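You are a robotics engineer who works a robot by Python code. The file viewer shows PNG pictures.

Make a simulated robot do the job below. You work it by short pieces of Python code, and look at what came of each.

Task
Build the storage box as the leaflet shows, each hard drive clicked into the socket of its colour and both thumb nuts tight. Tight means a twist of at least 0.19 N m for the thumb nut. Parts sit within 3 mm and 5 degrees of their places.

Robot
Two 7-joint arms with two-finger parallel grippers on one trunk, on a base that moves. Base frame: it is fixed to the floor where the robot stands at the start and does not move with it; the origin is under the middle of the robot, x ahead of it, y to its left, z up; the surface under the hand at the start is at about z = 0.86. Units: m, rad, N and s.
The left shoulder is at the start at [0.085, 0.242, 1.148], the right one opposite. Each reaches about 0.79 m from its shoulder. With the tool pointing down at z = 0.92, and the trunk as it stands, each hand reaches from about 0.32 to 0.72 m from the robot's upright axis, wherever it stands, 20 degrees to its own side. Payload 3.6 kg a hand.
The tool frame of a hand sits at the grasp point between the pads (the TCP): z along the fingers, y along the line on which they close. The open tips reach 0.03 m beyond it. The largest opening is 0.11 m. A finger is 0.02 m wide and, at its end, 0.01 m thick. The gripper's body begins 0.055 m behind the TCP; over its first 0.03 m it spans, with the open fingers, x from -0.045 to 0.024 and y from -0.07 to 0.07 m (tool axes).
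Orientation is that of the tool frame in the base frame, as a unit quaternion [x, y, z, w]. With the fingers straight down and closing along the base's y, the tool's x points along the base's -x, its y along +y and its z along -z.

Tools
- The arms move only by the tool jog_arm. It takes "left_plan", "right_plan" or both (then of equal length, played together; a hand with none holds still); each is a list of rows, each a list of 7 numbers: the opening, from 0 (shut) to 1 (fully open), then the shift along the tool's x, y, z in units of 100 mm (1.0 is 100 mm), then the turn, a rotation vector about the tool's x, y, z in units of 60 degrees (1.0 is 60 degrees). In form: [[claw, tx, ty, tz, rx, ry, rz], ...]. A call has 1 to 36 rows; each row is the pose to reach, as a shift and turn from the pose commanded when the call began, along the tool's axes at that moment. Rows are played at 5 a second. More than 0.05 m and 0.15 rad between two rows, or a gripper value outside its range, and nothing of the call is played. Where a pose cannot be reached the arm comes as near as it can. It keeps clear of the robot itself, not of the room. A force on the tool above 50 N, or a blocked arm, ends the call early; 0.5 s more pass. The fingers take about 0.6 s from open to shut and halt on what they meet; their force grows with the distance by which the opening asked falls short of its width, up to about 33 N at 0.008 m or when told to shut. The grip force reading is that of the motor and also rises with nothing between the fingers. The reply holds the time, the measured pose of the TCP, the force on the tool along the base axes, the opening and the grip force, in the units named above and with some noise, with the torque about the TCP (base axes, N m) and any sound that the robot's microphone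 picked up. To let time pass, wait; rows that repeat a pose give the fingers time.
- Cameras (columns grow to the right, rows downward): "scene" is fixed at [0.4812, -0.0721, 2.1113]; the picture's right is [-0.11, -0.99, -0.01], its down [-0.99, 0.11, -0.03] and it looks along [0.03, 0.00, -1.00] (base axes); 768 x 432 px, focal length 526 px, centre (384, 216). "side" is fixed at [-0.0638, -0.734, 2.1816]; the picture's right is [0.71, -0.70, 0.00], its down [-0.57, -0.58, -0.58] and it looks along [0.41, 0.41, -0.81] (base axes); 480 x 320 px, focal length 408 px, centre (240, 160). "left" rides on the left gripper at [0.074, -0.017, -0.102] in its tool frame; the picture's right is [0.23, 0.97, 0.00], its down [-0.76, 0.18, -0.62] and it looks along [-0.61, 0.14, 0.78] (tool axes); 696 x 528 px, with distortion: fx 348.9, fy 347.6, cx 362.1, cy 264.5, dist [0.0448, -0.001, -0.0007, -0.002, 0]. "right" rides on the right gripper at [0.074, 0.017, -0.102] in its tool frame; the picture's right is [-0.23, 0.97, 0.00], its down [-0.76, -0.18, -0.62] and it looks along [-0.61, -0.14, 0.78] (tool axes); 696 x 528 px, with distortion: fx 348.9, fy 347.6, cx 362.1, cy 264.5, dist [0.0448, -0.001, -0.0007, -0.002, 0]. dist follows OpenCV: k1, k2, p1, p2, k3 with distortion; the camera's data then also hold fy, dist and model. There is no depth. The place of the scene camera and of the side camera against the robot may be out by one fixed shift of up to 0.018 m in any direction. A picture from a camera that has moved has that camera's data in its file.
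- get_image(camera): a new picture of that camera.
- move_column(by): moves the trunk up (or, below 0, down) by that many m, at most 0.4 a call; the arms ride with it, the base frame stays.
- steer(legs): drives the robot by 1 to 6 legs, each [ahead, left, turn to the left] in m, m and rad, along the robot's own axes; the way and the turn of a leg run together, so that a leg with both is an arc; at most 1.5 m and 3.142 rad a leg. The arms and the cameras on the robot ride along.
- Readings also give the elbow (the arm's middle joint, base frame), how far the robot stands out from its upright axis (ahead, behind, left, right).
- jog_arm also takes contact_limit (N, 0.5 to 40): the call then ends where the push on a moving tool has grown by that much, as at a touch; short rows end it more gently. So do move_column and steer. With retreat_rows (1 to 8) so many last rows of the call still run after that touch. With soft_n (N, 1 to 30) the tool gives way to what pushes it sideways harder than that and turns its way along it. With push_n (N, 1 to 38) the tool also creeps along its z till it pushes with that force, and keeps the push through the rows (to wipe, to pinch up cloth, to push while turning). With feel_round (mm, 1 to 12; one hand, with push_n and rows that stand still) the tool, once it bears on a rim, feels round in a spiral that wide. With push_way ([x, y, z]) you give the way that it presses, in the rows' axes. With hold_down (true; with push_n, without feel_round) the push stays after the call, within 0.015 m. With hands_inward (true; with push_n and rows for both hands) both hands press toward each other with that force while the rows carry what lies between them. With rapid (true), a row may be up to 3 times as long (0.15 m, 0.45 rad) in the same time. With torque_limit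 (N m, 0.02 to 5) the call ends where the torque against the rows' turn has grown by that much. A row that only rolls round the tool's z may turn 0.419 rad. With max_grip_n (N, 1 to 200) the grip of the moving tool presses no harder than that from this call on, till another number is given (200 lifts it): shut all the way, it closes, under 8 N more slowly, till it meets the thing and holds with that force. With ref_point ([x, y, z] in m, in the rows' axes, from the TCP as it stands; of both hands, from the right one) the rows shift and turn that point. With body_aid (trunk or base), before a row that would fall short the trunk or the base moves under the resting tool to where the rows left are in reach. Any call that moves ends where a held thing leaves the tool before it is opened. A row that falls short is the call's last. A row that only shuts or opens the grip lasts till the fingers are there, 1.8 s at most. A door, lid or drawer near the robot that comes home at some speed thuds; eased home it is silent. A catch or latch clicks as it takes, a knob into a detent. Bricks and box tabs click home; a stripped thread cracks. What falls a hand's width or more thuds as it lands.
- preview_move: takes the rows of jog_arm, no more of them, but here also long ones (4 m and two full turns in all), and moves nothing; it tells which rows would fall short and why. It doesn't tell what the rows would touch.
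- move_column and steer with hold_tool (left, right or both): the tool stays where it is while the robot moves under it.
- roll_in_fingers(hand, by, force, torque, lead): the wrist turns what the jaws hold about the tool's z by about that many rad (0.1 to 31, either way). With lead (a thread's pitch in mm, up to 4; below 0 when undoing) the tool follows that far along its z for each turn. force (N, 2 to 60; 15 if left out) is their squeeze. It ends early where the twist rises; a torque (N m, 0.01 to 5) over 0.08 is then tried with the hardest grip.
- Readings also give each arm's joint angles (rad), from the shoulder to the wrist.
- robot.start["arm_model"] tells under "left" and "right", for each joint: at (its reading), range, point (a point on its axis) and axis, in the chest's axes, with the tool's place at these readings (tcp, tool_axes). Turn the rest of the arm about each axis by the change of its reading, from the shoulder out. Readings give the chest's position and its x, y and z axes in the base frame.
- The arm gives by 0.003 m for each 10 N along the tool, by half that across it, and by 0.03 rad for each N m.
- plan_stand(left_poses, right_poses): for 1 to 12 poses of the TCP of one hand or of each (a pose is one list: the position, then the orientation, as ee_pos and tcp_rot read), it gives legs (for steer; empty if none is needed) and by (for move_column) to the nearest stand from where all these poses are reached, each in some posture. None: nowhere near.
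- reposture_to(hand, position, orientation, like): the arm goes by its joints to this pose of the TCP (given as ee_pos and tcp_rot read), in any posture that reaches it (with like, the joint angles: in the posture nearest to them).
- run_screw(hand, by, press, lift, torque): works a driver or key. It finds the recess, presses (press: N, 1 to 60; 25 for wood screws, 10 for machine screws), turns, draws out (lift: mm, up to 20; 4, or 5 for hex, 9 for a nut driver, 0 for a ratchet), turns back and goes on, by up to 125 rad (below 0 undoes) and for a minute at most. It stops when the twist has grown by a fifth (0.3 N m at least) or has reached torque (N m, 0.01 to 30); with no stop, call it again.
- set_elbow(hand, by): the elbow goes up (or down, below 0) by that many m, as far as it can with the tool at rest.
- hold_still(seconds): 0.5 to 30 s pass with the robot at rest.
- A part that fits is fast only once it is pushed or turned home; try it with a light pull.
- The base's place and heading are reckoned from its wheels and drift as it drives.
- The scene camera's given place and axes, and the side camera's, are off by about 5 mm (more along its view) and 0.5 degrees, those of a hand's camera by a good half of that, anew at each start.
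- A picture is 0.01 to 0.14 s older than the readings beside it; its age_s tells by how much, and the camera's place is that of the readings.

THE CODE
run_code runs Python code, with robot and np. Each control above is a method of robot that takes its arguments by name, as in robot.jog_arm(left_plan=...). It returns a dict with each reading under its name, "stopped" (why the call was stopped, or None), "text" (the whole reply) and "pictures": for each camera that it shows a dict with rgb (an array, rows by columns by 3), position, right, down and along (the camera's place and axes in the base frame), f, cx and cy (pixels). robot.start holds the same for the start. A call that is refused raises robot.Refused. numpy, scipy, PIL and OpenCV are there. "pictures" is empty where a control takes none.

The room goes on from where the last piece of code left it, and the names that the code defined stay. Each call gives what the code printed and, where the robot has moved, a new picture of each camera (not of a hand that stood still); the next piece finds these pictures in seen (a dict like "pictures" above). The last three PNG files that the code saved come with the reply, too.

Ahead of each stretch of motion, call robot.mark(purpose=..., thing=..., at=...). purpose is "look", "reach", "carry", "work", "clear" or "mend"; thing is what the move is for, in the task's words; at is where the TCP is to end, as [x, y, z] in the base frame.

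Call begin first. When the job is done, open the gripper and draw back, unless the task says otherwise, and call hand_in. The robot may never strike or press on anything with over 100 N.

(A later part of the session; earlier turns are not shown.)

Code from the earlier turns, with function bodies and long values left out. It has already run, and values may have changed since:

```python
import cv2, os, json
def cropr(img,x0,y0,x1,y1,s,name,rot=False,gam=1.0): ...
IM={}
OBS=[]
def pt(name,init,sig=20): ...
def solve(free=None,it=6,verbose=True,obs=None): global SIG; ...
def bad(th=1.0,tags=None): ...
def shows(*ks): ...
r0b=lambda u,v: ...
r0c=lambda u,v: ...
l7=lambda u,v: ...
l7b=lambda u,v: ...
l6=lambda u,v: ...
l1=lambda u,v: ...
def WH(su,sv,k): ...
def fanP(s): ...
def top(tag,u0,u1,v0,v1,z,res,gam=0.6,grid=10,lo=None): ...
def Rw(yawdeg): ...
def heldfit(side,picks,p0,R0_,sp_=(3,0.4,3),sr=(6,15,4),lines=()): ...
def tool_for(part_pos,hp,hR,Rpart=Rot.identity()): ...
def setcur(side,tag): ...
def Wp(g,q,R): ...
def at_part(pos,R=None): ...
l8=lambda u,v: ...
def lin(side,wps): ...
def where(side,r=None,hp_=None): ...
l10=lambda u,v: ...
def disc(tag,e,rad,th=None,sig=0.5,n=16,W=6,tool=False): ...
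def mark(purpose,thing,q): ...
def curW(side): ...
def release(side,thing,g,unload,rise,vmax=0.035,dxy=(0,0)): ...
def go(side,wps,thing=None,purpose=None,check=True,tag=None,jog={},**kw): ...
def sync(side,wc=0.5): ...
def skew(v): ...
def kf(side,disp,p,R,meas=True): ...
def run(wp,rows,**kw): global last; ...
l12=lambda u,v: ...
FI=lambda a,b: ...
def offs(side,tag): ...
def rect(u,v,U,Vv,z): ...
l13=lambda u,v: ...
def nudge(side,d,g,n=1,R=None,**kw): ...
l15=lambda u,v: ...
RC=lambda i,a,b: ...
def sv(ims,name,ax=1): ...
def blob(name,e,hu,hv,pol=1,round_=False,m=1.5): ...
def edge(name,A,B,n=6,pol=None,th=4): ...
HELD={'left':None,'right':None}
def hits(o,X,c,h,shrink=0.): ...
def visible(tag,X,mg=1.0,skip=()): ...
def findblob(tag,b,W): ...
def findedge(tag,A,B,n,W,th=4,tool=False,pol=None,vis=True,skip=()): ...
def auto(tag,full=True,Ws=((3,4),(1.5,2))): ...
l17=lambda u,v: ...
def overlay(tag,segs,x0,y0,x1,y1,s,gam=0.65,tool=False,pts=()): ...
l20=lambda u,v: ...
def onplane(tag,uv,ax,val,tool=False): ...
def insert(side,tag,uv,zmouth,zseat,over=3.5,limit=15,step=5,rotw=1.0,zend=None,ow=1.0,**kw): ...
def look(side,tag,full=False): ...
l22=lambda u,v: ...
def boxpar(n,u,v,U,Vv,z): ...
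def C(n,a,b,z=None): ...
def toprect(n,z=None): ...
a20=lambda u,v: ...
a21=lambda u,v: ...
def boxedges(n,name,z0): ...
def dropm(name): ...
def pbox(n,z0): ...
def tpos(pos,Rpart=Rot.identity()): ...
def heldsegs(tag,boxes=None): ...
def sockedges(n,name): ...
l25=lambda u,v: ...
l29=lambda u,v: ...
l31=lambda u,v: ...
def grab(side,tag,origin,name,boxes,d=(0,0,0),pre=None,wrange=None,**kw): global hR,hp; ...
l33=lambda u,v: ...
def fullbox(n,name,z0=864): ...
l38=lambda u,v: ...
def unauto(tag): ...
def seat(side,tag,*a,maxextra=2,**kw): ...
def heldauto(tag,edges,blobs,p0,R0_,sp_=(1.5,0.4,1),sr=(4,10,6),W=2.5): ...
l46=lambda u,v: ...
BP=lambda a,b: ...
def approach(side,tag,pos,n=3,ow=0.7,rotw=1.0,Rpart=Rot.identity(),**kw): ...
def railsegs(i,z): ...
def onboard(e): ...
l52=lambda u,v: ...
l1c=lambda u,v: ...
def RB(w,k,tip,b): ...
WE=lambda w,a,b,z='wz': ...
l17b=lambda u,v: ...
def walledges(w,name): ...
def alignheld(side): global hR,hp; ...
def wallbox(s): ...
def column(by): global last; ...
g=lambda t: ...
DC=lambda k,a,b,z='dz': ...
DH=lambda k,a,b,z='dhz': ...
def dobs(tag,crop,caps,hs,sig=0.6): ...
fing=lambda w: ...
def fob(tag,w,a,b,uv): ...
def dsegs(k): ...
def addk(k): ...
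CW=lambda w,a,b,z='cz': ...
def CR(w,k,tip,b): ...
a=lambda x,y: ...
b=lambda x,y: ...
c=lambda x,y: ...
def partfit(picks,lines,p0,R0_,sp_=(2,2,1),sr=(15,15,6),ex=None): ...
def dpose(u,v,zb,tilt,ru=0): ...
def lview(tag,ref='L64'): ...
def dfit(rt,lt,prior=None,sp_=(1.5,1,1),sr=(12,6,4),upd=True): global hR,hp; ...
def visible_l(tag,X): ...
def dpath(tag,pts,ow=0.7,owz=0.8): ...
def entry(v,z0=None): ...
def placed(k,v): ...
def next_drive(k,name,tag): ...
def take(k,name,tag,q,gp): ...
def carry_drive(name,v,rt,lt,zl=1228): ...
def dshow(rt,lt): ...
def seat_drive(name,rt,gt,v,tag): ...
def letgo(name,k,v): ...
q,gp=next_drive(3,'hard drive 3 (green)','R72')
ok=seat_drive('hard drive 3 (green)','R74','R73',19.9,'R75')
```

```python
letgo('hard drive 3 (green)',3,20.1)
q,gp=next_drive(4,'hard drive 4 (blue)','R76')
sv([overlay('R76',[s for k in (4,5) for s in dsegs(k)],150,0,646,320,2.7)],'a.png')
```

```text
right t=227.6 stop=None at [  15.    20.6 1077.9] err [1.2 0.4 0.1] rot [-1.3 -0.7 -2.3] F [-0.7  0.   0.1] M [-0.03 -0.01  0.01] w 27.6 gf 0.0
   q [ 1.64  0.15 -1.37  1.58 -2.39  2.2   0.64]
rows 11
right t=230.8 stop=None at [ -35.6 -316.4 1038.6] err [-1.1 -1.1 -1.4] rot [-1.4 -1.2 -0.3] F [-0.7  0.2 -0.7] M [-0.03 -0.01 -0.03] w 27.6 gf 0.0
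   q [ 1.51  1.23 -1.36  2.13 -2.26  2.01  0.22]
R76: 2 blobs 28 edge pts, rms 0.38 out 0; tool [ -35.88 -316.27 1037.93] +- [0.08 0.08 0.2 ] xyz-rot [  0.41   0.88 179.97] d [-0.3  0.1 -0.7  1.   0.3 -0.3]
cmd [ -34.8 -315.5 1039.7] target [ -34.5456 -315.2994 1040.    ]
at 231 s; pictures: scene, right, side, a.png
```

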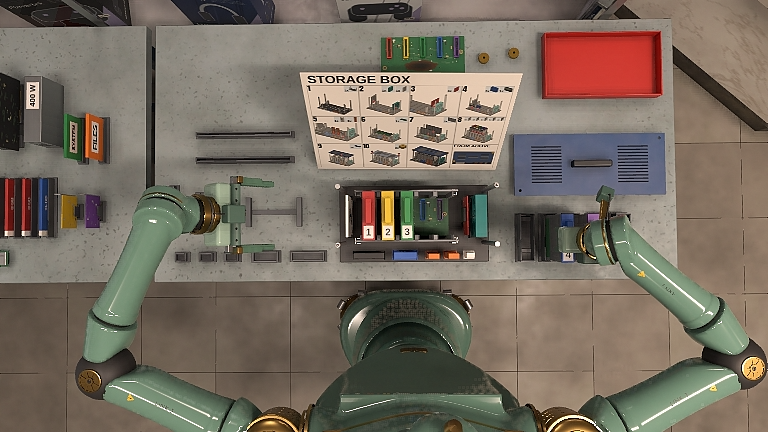

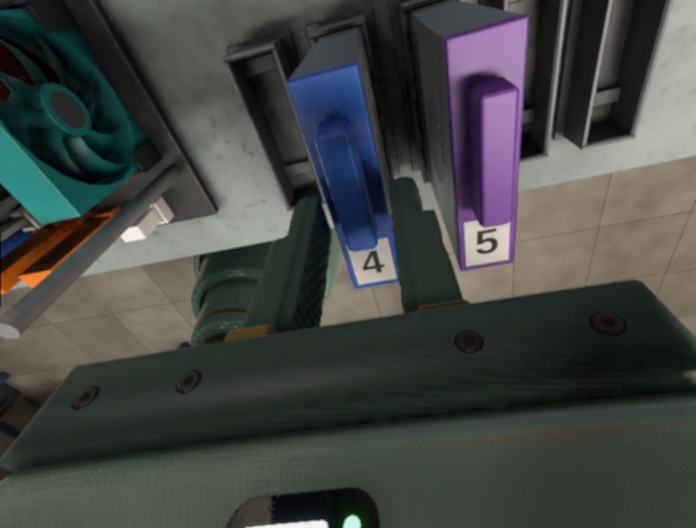

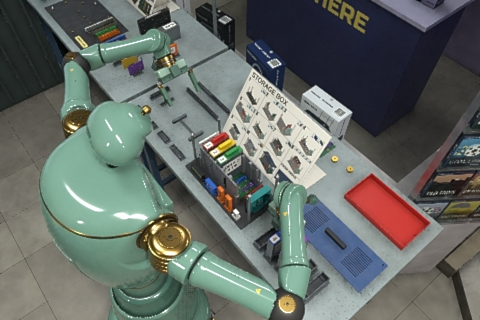

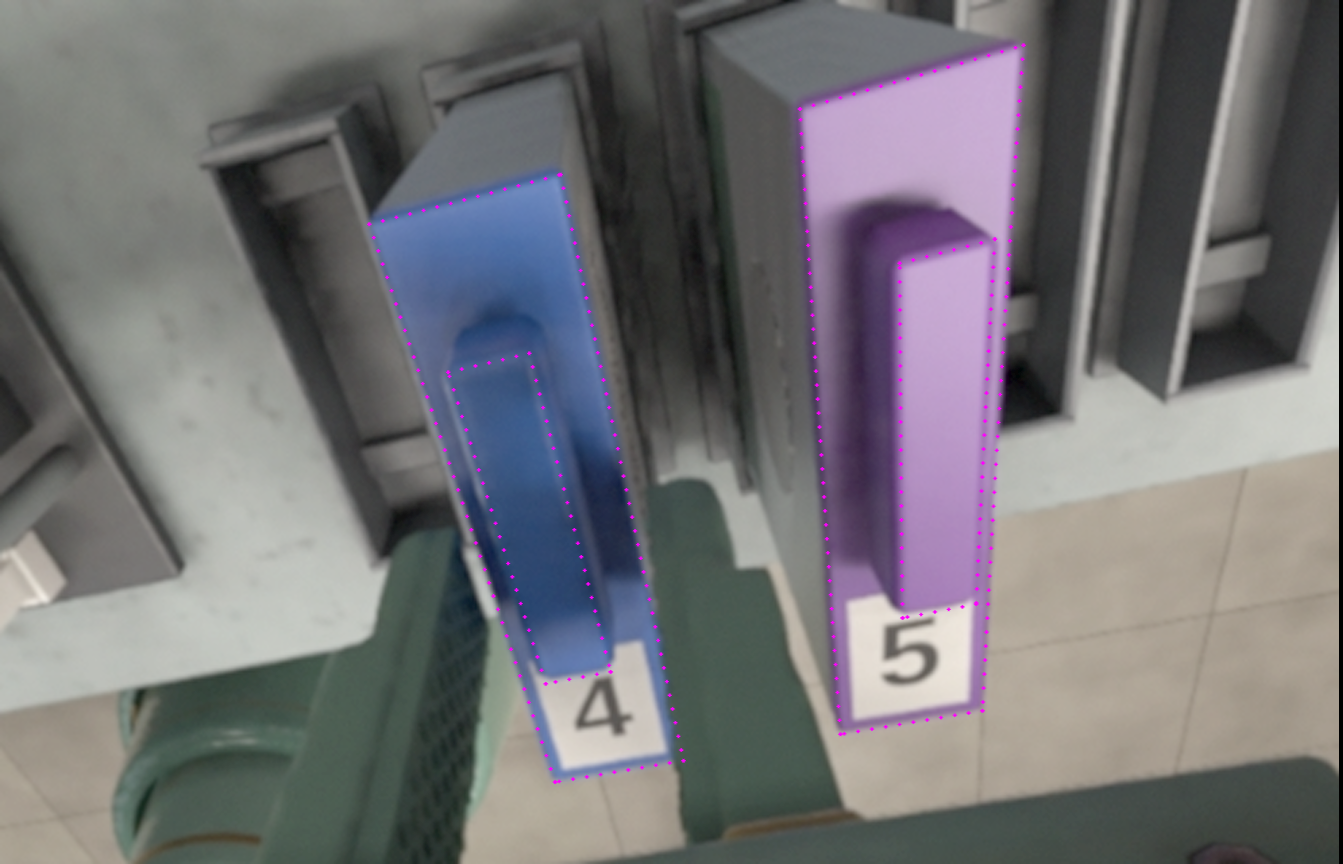

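```python
if take(4,'hard drive 4 (blue)','R77',q,gp):
    carry_drive('hard drive 4 (blue)',-20.1,'R78','L78',zl=1175)
    dfit('R78','L78',sp_=(1.5,1,2)); print(curW('right')[0]); dshow('R78','L78')
```

```text
right t=231.9 stop=None at [ -34.1 -314.8 1036.7] err [-0.1  0.1  0.3] rot [-0.8 -0.9 -0.6] F [1.2 0.  1.6] M [-0.05  0.01 -0.01] w 12.8 gf 33.5
   q [ 1.5   1.22 -1.36  2.12 -2.27  2.01  0.22]
R77: 2 blobs 28 edge pts, rms 0.36 out 0; tool [ -34.49 -315.19 1035.31] +- [0.07 0.08 0.19] xyz-rot [  0.5    0.56 179.94] d [-0.4 -0.4 -1.4  0.3  0.5 -0.3]
  in hand [ -0.45   0.02 171.05]
  in-hand turn [ 0.5 -0.6 -1.1]
[[-34, -315, 884], [-34, -315, 919], [-34, -315, 959], [-32, -312, 1000], [-16, -290, 1030], [2, -263, 1054], [13, -227, 1069], [15, -187, 1072], [15, -146, 1072], [15, -105, 1070], [15, -67, 1056], [16, -34, 1032], [17, -23, 1008], [17, -20, 999]]
right t=235.3 stop=None at [   9.3  -16.6 1167.8] err [-0.7  3.5 -1.6] rot [-3.3 -1.  -1.6] F [ 0.1 -0.1 -6.3] M [ 0.03  0.05 -0.01] w 12.8 gf 33.3
   q [ 1.81  0.25 -1.29  1.66 -2.35  2.37  0.55]
left drift [ 0.16  0.04  0.14  0.05 -0.03  0.05] 7 [ 0.2 -0.1 -0.2  0.2  0.3 -1.7 -0.   0.4 -0.1  0.1  0.1  0.  -0.2  0.2]
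R78: 2 blobs 20 edge pts, rms 0.52 out 1; tool [   8.48  -17.12 1166.96] +- [0.26 0.28 0.43] xyz-rot [  3.56  46.76 179.88] d [-0.8 -0.5 -0.8 -0.2 -0.2 -0.6]
d [ 1.02  0.24  2.12  3.41 -4.25 -1.28] ex [] res [-0.  -0.  -0.3 -0.1 -0.1 -0.2 -0.1  0.  -0.1 -0.1  0.  -0.1 -0.  -0.  -0.1  0.  -0.1 -0.2 -0.2 -0.1  0.7  0.1  0.1  0.1 -0.3 -0.1]
16 left pts; body bottom [  16.67  -17.51 1005.69] rot [ -0.2 -50.4  -3.5]
 in hand [  0.67  -0.23 168.98] [3.4 3.7 1.5]
[   9.9939  -20.1    1169.3973]
at 235 s; pictures: scene, right, side, a.png, b.png
```

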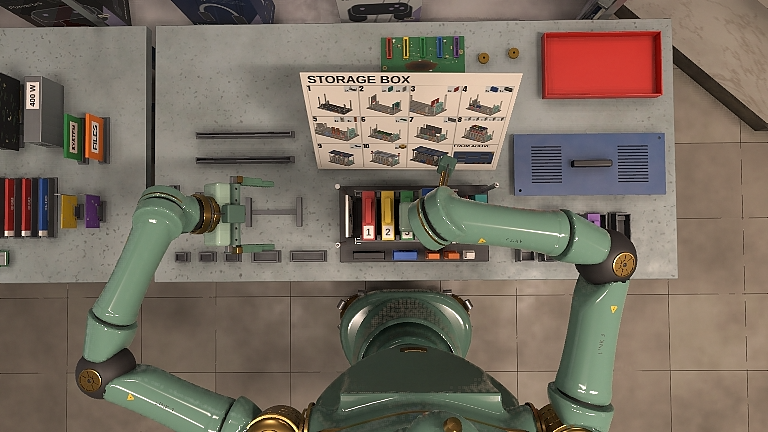

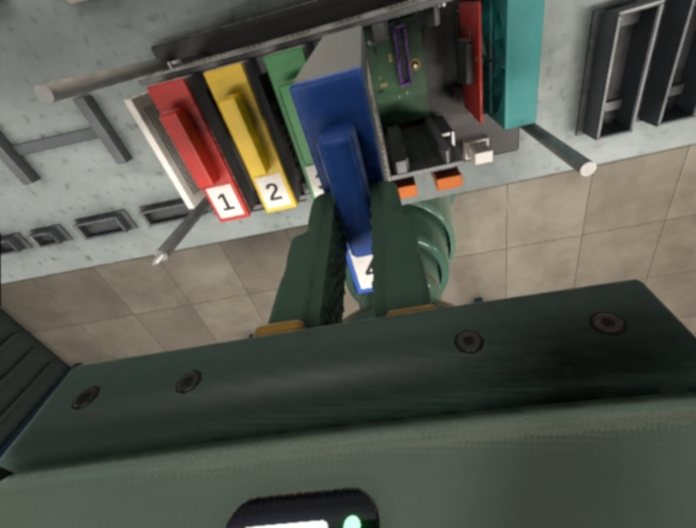

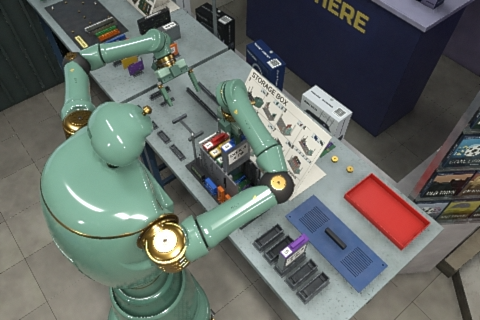

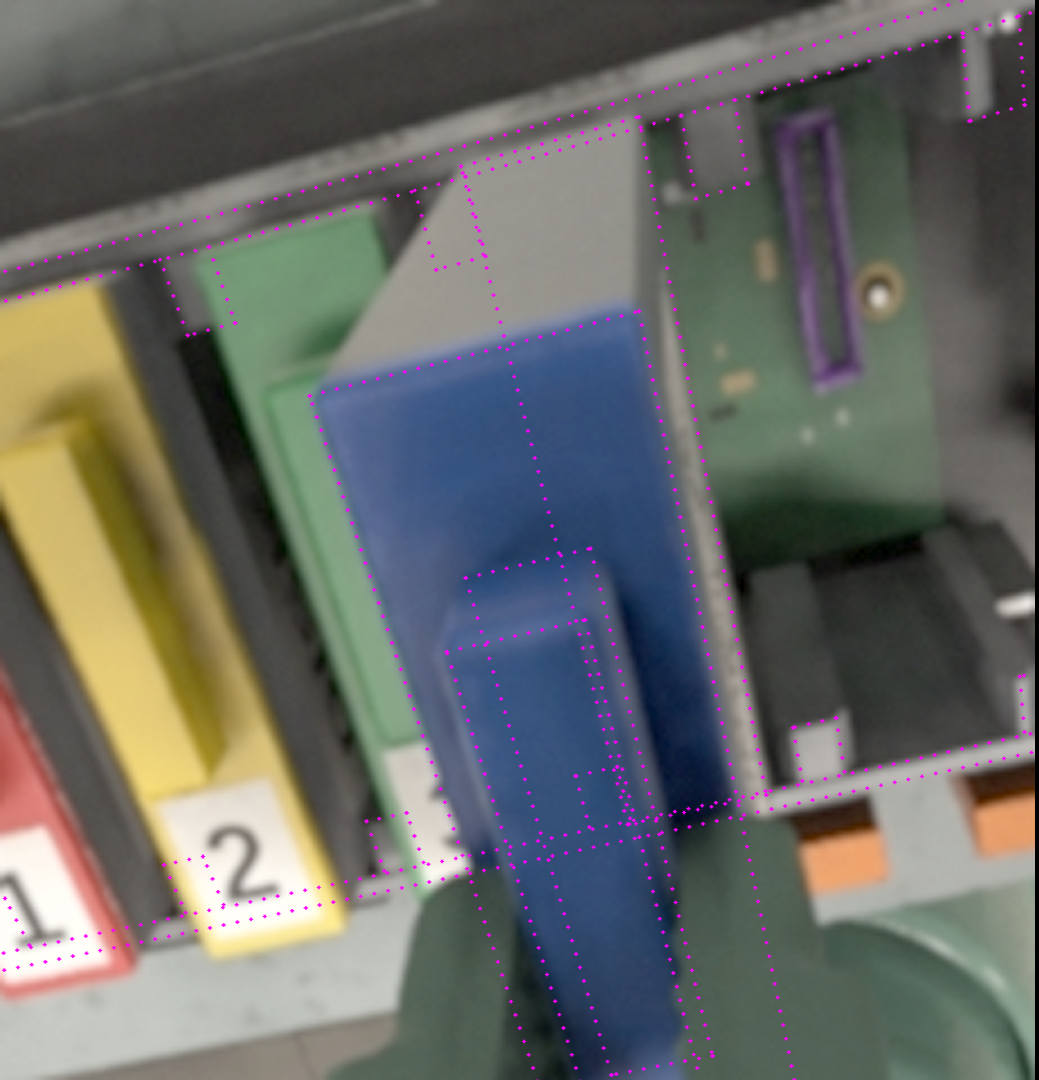

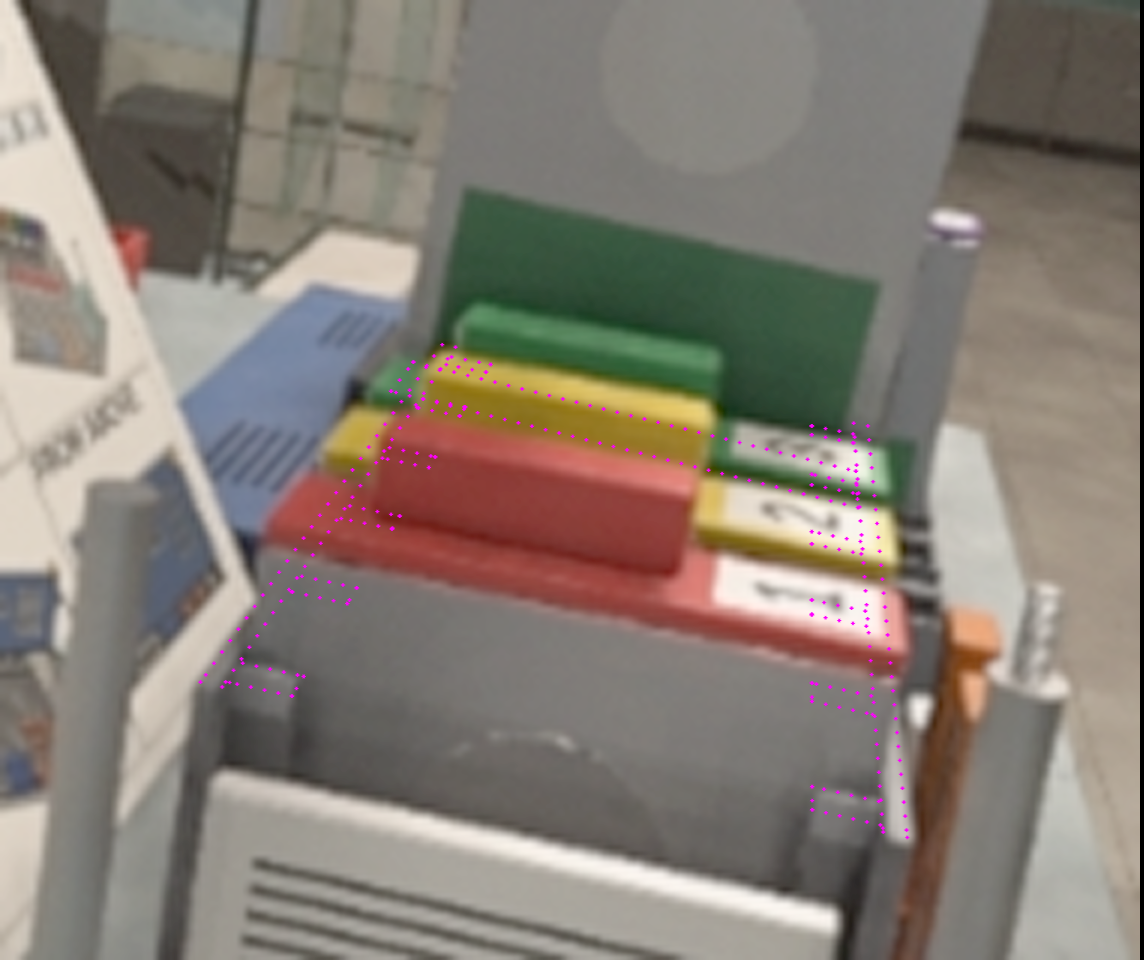

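```python
ok=seat_drive('hard drive 4 (blue)','R78','R77',-20.1,'R79'); print(ok)
lview('L79'); cropr(IM['L79']['rgb'],245,140,435,300,6,'b.png',rot=True,gam=0.65)
```

```text
right t=240.3 stop=None at [  17.   -21.1 1059.9] err [ 1.  0. -1.] rot [2.4 2.8 0.9] F [-0.4  2.6 -6.8] M [ 0.14  0.   -0.1 ] w 12.8 gf 33.2
   q [ 1.56  0.28 -1.34  1.69 -2.45  2.23  0.59]
right t=242.2 stop=None at [  16.5  -20.1 1051.7] err [0.6 1.  7.6] rot [-1.4  4.1  2.4] F [-1.1 -2.1  9.8] M [-0.07  0.19 -0.01] w 12.8 gf 32.9
   q [ 1.55  0.27 -1.35  1.68 -2.46  2.22  0.59]
  >> ['heard: snap']
rise over grasp 16.4
True
left drift [-0.54 -0.17  0.19 -0.07  0.01 -0.12] 7 [ 0.2 -0.6  0.1  0.6  0.1 -2.4 -0.3  0.3 -0.3  0.1  0.1  0.1 -0.1  0.3]
at 242 s; pictures: scene, right, side, b.png
```

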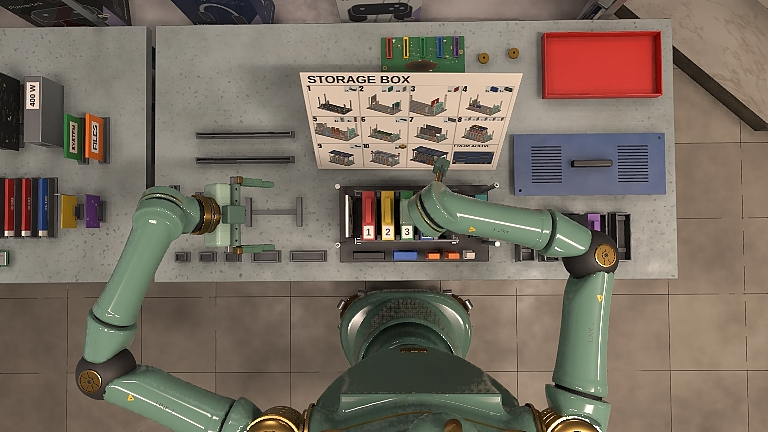

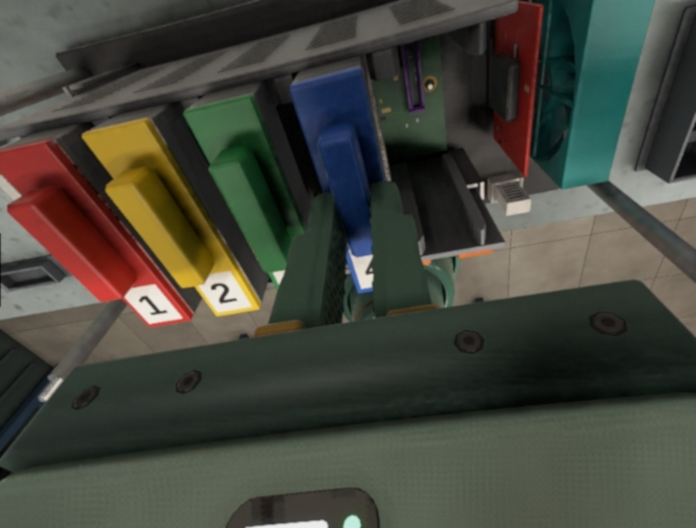

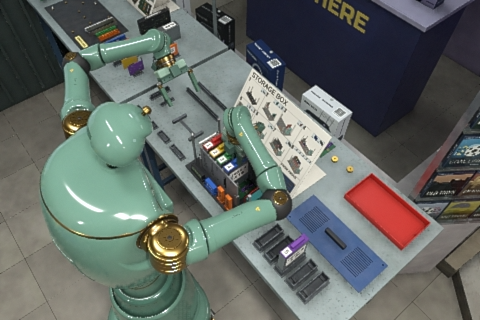

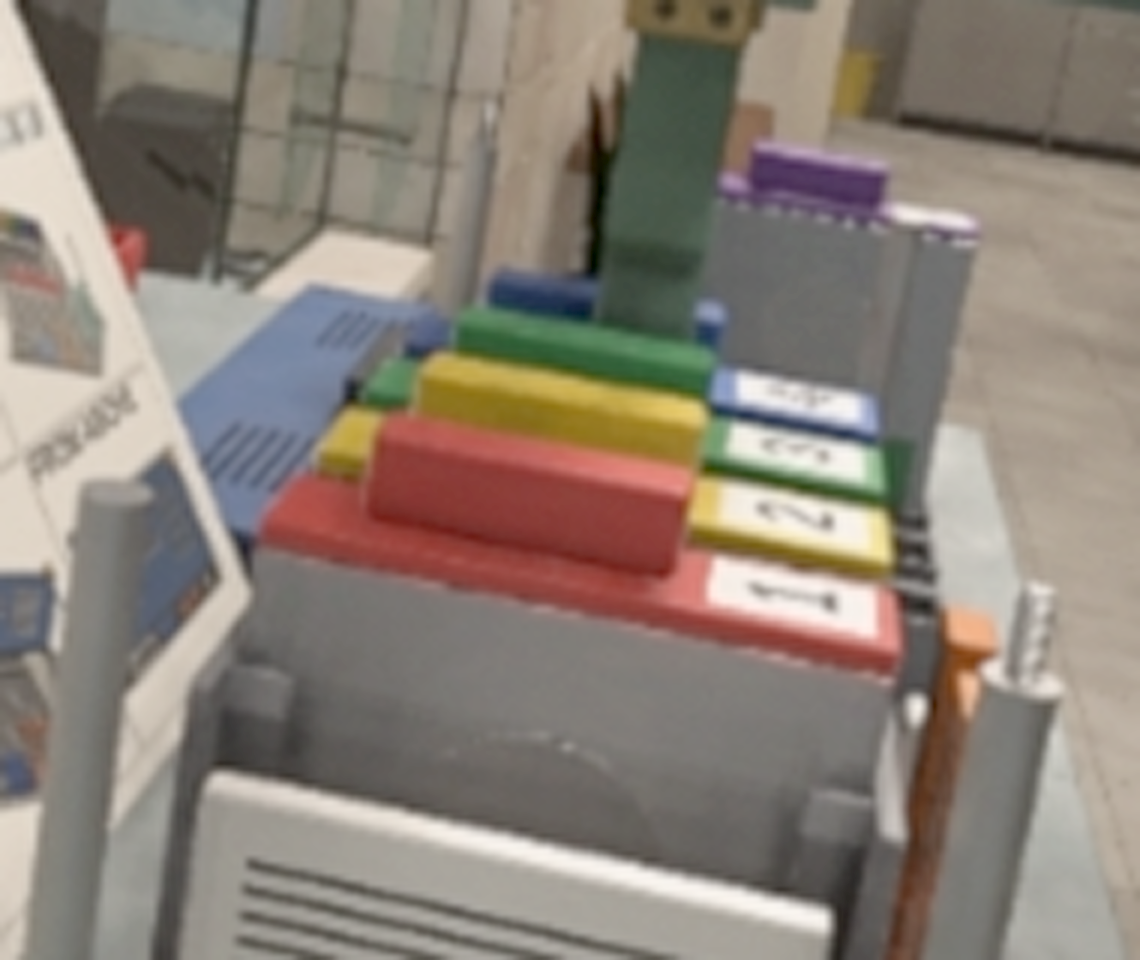

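```python
letgo('hard drive 4 (blue)',4,-19.9)
q,gp=next_drive(5,'hard drive 5 (purple)','R80')
sv([overlay('R80',[s for k in (5,) for s in dsegs(k)],150,0,646,320,2.7)],'a.png')
```

```text
right t=244.0 stop=None at [  14.6  -19.1 1077.6] err [-1.3  2.1 -0.5] rot [-2.  -2.9  3.4] F [ 0.5 -0.3  0.2] M [ 0.01  0.02 -0.01] w 27.7 gf 0.0
   q [ 1.61  0.27 -1.34  1.69 -2.43  2.25  0.59]
rows 11
right t=246.7 stop=None at [ -36.4 -369.1 1042.7] err [-1.9  1.2  2.7] rot [-0.1 -0.1 -2.8] F [-0.1  0.5 -0.4] M [ 0.01 -0.01  0.02] w 27.7 gf 0.0
   q [ 1.5   1.35 -1.33  2.06 -2.25  2.02  0.04]
R80: 0 blobs 13 edge pts, rms 0.63 out 1; tool [ -36.64 -368.89 1042.47] +- [0.12 0.18 0.49] xyz-rot [ -0.12  -0.07 179.83] d [-0.2  0.2 -0.2  0.2  0.1 -0.3]
cmd [ -35.  -370.1 1040.5] target [ -34.5245 -370.2817 1040.    ]
at 247 s; pictures: scene, right, side, a.png
```

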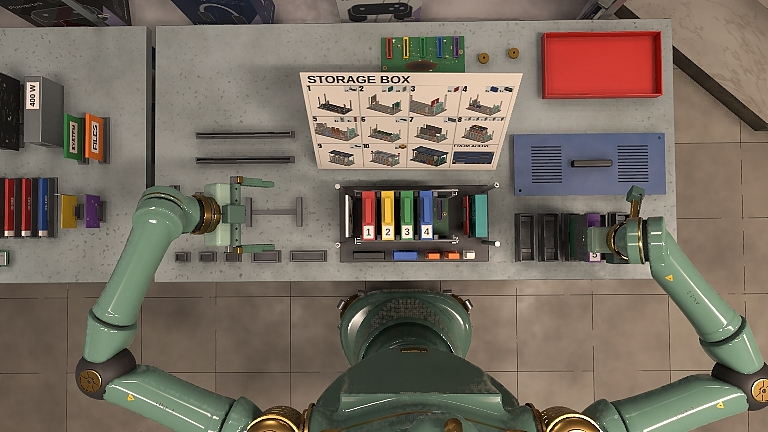

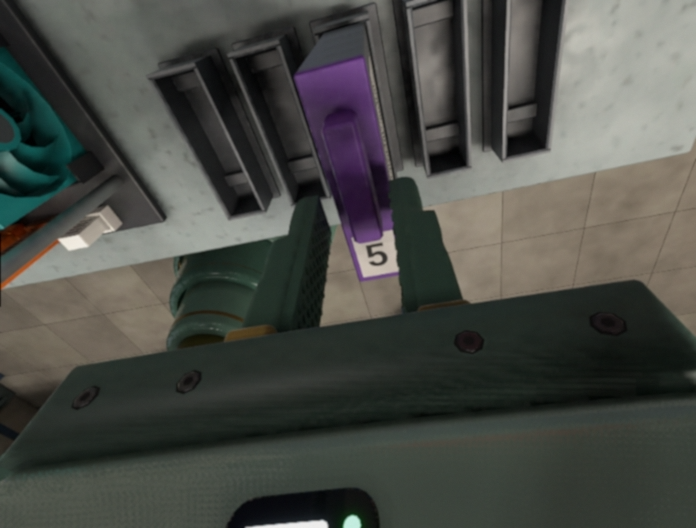

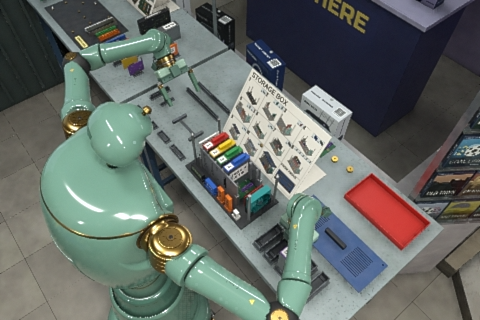

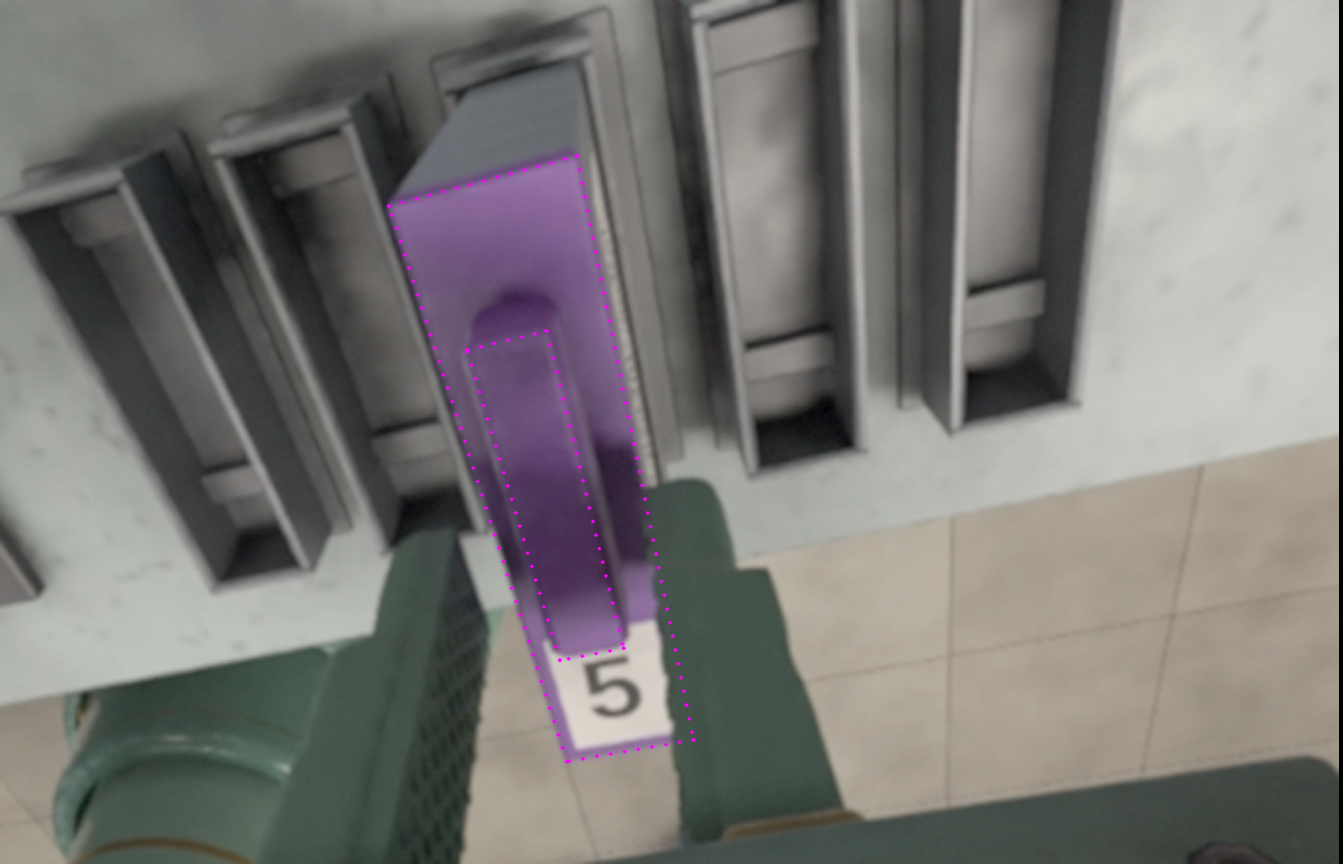

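```python
if take(5,'hard drive 5 (purple)','R81',q,gp):
    carry_drive('hard drive 5 (purple)',-60.1,'R82','L82',zl=1150)
    dfit('R82','L82',sp_=(1.5,1,2)); print(curW('right')[0]); dshow('R82','L82')
```

```text
right t=247.8 stop=None at [ -34.2 -370.9 1036. ] err [-0.5 -0.1  1.4] rot [ 1.9 -0.2 -2.2] F [ 0.5 -0.9  2.1] M [ 0.01 -0.03  0.  ] w 12.5 gf 32.9
   q [ 1.48  1.34 -1.33  2.05 -2.25  1.99  0.05]
R81: 0 blobs 11 edge pts, rms 0.14 out 0; tool [ -34.14 -370.56 1035.88] +- [0.13 0.21 0.51] xyz-rot [ -1.26   0.02 179.83] d [ 0.1  0.4 -0.1 -0.2  0.1 -0.1]
  in hand [ -0.69  -0.06 171.62]
  in-hand turn [-1.3 -0.  -3. ]
[[-34, -371, 883], [-34, -371, 920], [-34, -370, 964], [-24, -346, 998], [-11, -313, 1023], [2, -279, 1048], [12, -240, 1066], [14, -197, 1071], [14, -153, 1071], [15, -110, 1061], [16, -75, 1034], [17, -63, 1009], [17, -60, 999]]
right t=251.3 stop=None at [  11.3  -60.8 1169.2] err [ 1.  -0.7 -0.8] rot [-3.9  4.7  1.3] F [-0.3 -0.3 -5.8] M [ 0.01 -0.03 -0.01] w 12.5 gf 33.0
   q [ 1.83  0.38 -1.31  1.74 -2.3   2.35  0.51]
left drift [ 0.26 -0.28  0.02 -0.01 -0.1  -0.06] 7 [ 0.3 -0.4  0.   0.3 -0.   1.1 -0.1  0.2 -0.1 -0.2  0.1 -0.3 -0.1 -0.2]
R82: 2 blobs 14 edge pts, rms 0.46 out 1; tool [  11.1   -60.96 1168.76] +- [0.33 0.32 0.46] xyz-rot [   4.34   39.88 -179.9 ] d [-0.2 -0.1 -0.4 -0.4  0.4  0.2]
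d [ 0.61  0.57  2.73  4.78 -0.37 -1.11] ex [] res [ 0.1 -0.   0.   0.1  0.2 -0.3 -0.3 -0.1 -0.2 -0.   0.1 -0.  -0.1 -0.1 -0.   0.1 -0.2 -0.3 -0.4  0.   0.3  0.6 -0.   0.1  0.3  0.1 -0.2]
16 left pts; body bottom [  17.56  -61.13 1007.47] rot [  0.5 -40.2   0.4]
 in hand [  0.03  -0.56 168.92] [4.7 0.4 1.3]
[  10.305   -60.1    1169.9862]
at 251 s; pictures: scene, right, side, a.png, b.png
```

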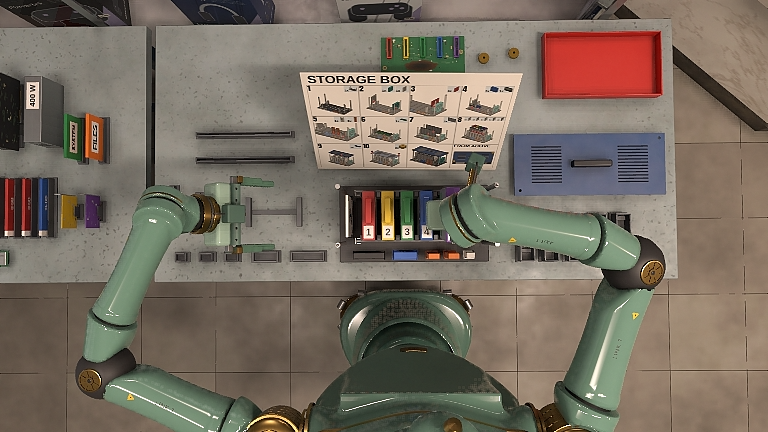

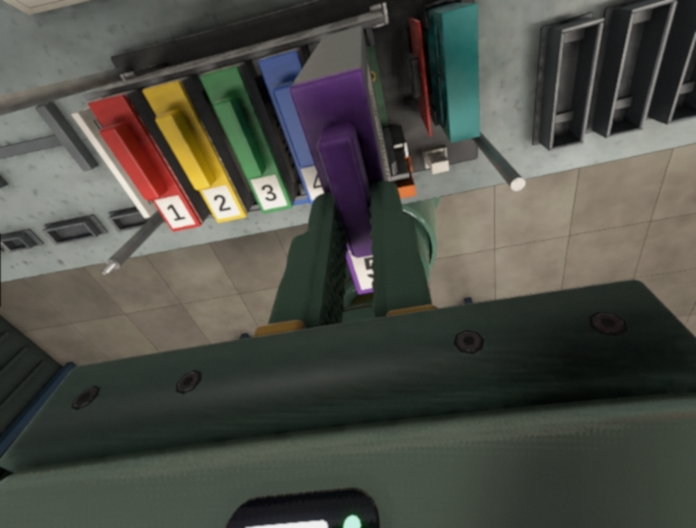

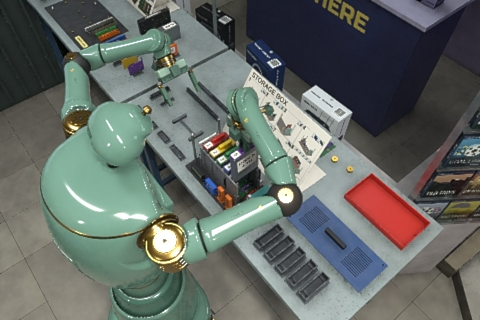

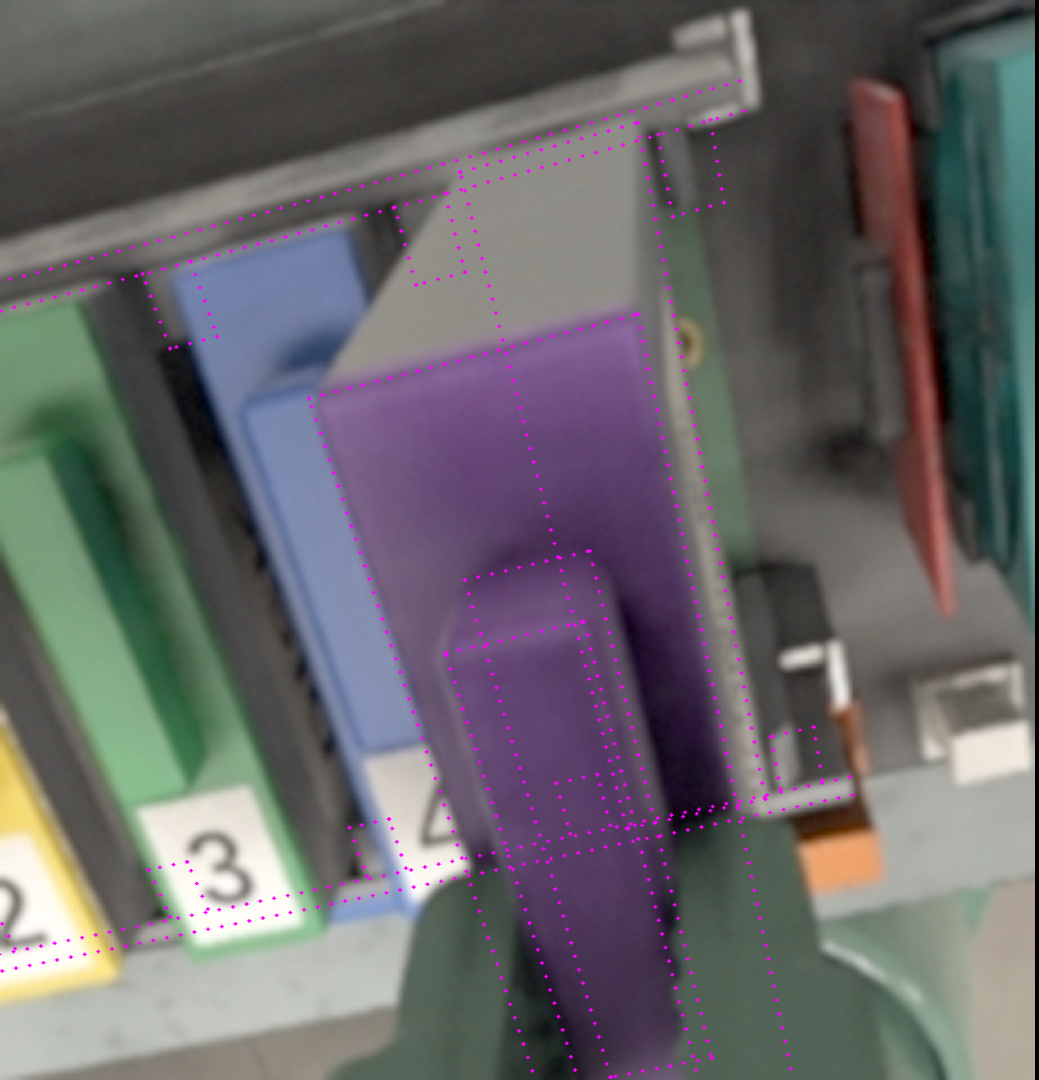

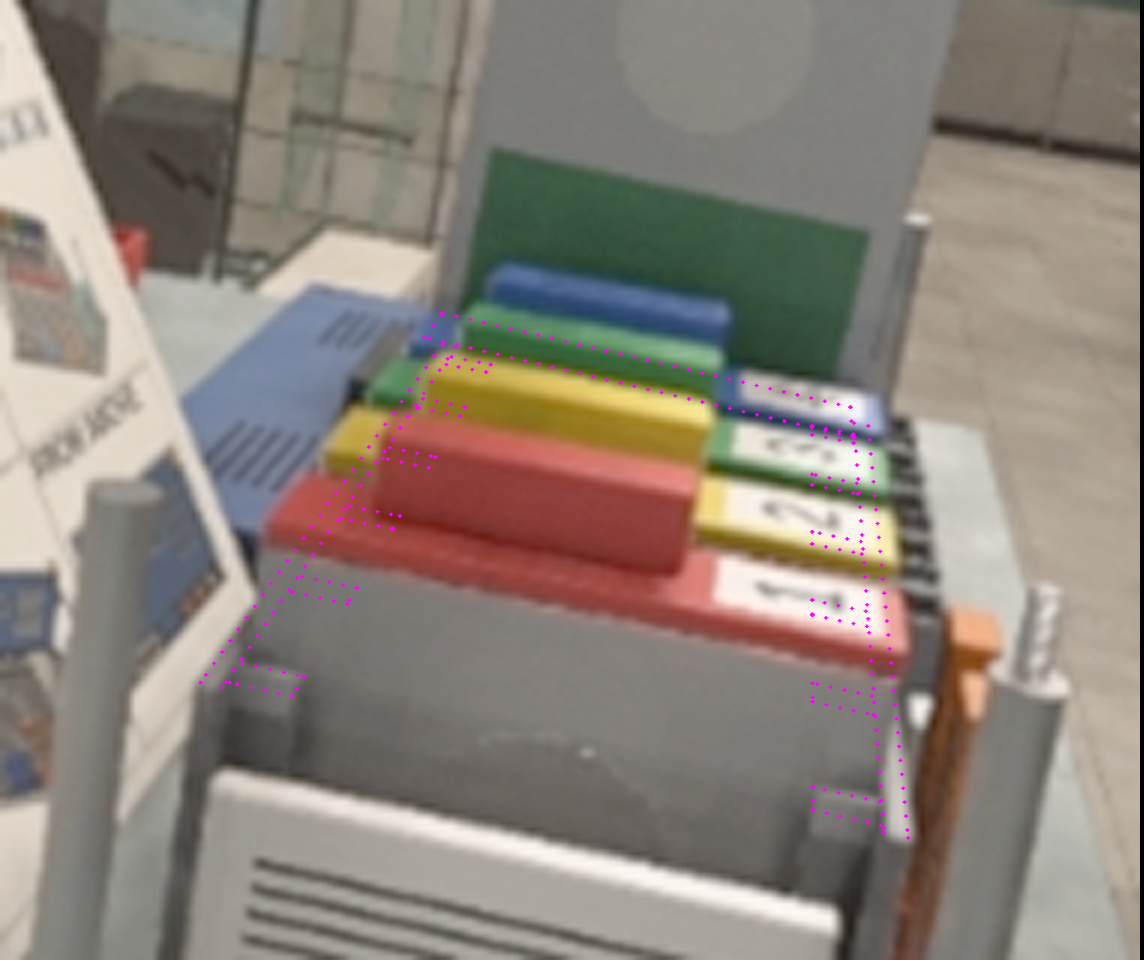

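```python
ok=seat_drive('hard drive 5 (purple)','R82','R81',-59.9,'R83'); print(ok)
lview('L83'); cropr(IM['L83']['rgb'],245,140,435,300,6,'b.png',rot=True,gam=0.65)
```

```text
right t=256.4 stop=None at [  16.2  -59.7 1059.7] err [ 1.3 -0.6 -0.2] rot [-1.6  2.7  1.2] F [ 0.1 -0.5 -5.7] M [-0.01 -0.   -0.01] w 12.5 gf 33.1
   q [ 1.59  0.4  -1.38  1.78 -2.39  2.17  0.6 ]
right t=258.4 stop=None at [  16.5  -60.2 1051.1] err [ 1.7 -1.   6.5] rot [-1.   3.1  2.3] F [ 2.2 -1.5 10.7] M [-0.02  0.1  -0.04] w 12.5 gf 32.7
   q [ 1.57  0.4  -1.38  1.78 -2.39  2.15  0.61]
  >> ['heard: snap']
rise over grasp 15.3
True
left drift [-0.34 -0.13  0.17 -0.04  0.03 -0.07] 7 [ 0.3 -0.7  0.1  0.6 -0.3  0.7 -0.2 -0.2 -0.1 -0.1  0.1 -0.1 -0.   0. ]
at 258 s; pictures: scene, right, side, b.png
```

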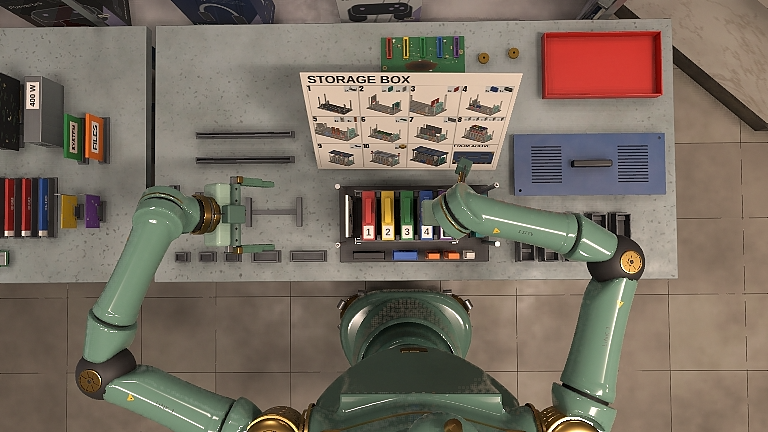

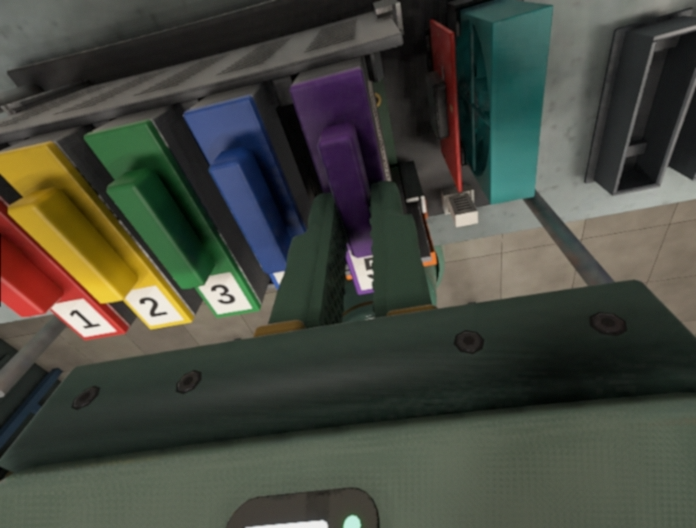

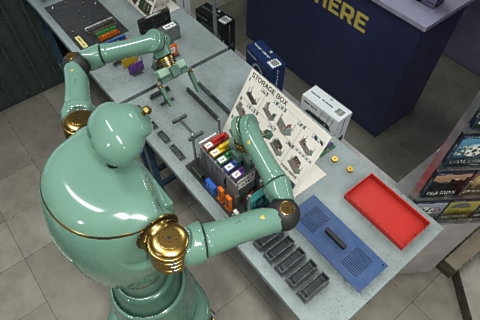

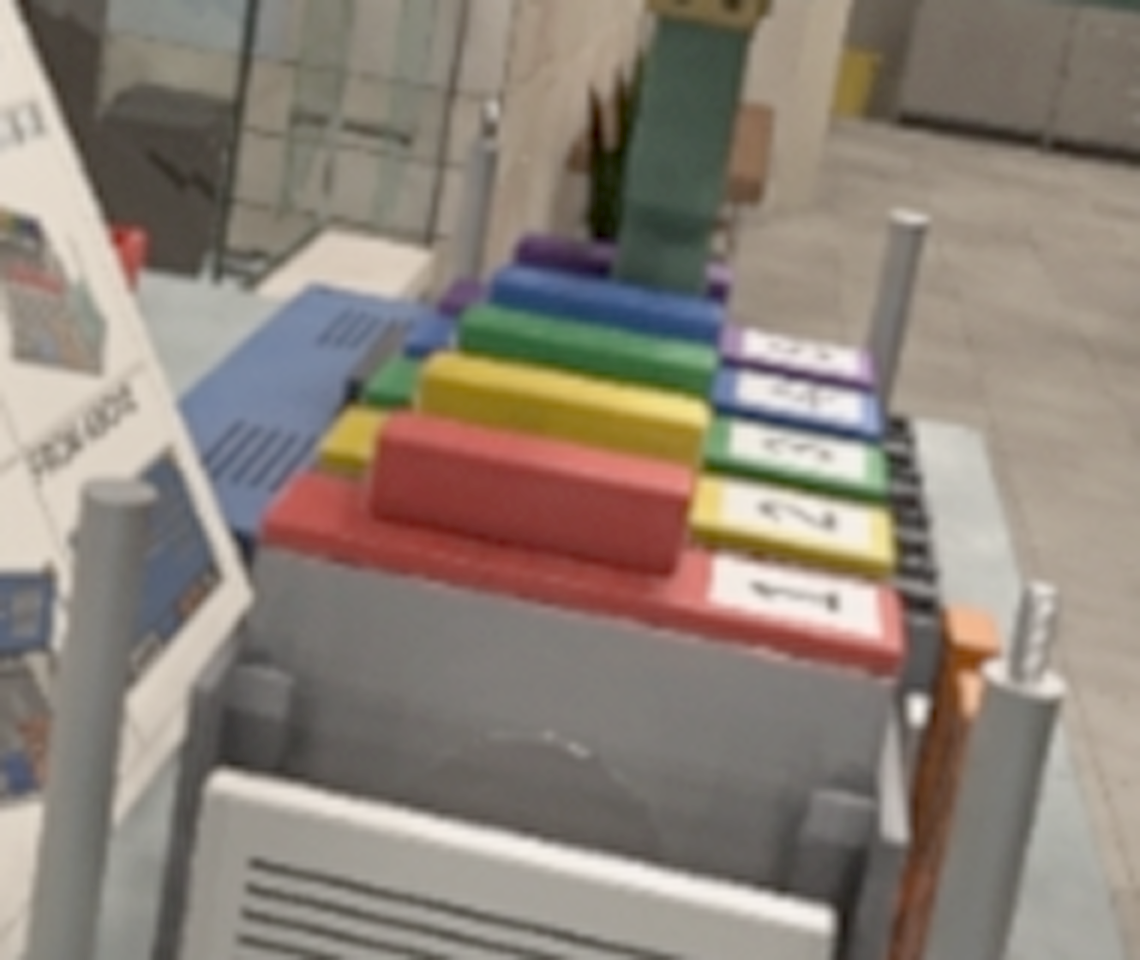

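```python
shows('lh1u','lh1v','lh1z','lh2u','lh2v','lh2z')
print([(o['tag'],o['name']) for o in OBS if 'lh' in o['name'] and o['n'][0]==1])
sv([top('L7',50,220,-480,-220,879,0.25),],'a.png')
sv([top('S',50,220,-610,-220,879,0.3),top('R0',50,220,-610,-220,879,0.3)],'b.png',ax=0)
sv([cv2.resize(IM['L7']['rgb'][70:290,0:260],None,fx=4,fy=4,interpolation=cv2.INTER_CUBIC),cv2.resize(IM['L62']['rgb'][195:265,330:410],None,fx=6,fy=6,interpolation=cv2.INTER_CUBIC)[::-1,::-1]],'c.png')
```

```text
lh1u=74.91(0.52), lh1v=-248.44(0.47), lh1z=879.85(0.97), lh2u=195.58(1.26), lh2v=-573.69(1.58), lh2z=879.00(20.00)
[('S', 'lh1u,lh1v,lh1z'), ('D', 'lh1u,lh1v,lh1z'), ('R0', 'lh1u,lh1v,lh1z'), ('R1', 'lh1u,lh1v,lh1z'), ('L7', 'lh1u,lh1v,lh1z'), ('S', 'lh2u,lh2v,lh1z'), ('D', 'lh2u,lh2v,lh1z'), ('L8', 'lh1u,lh1v,lh1z'), ('L10', 'lh1u,lh1v,lh1z')]
at 258 s; pictures: a.png, b.png, c.png
```

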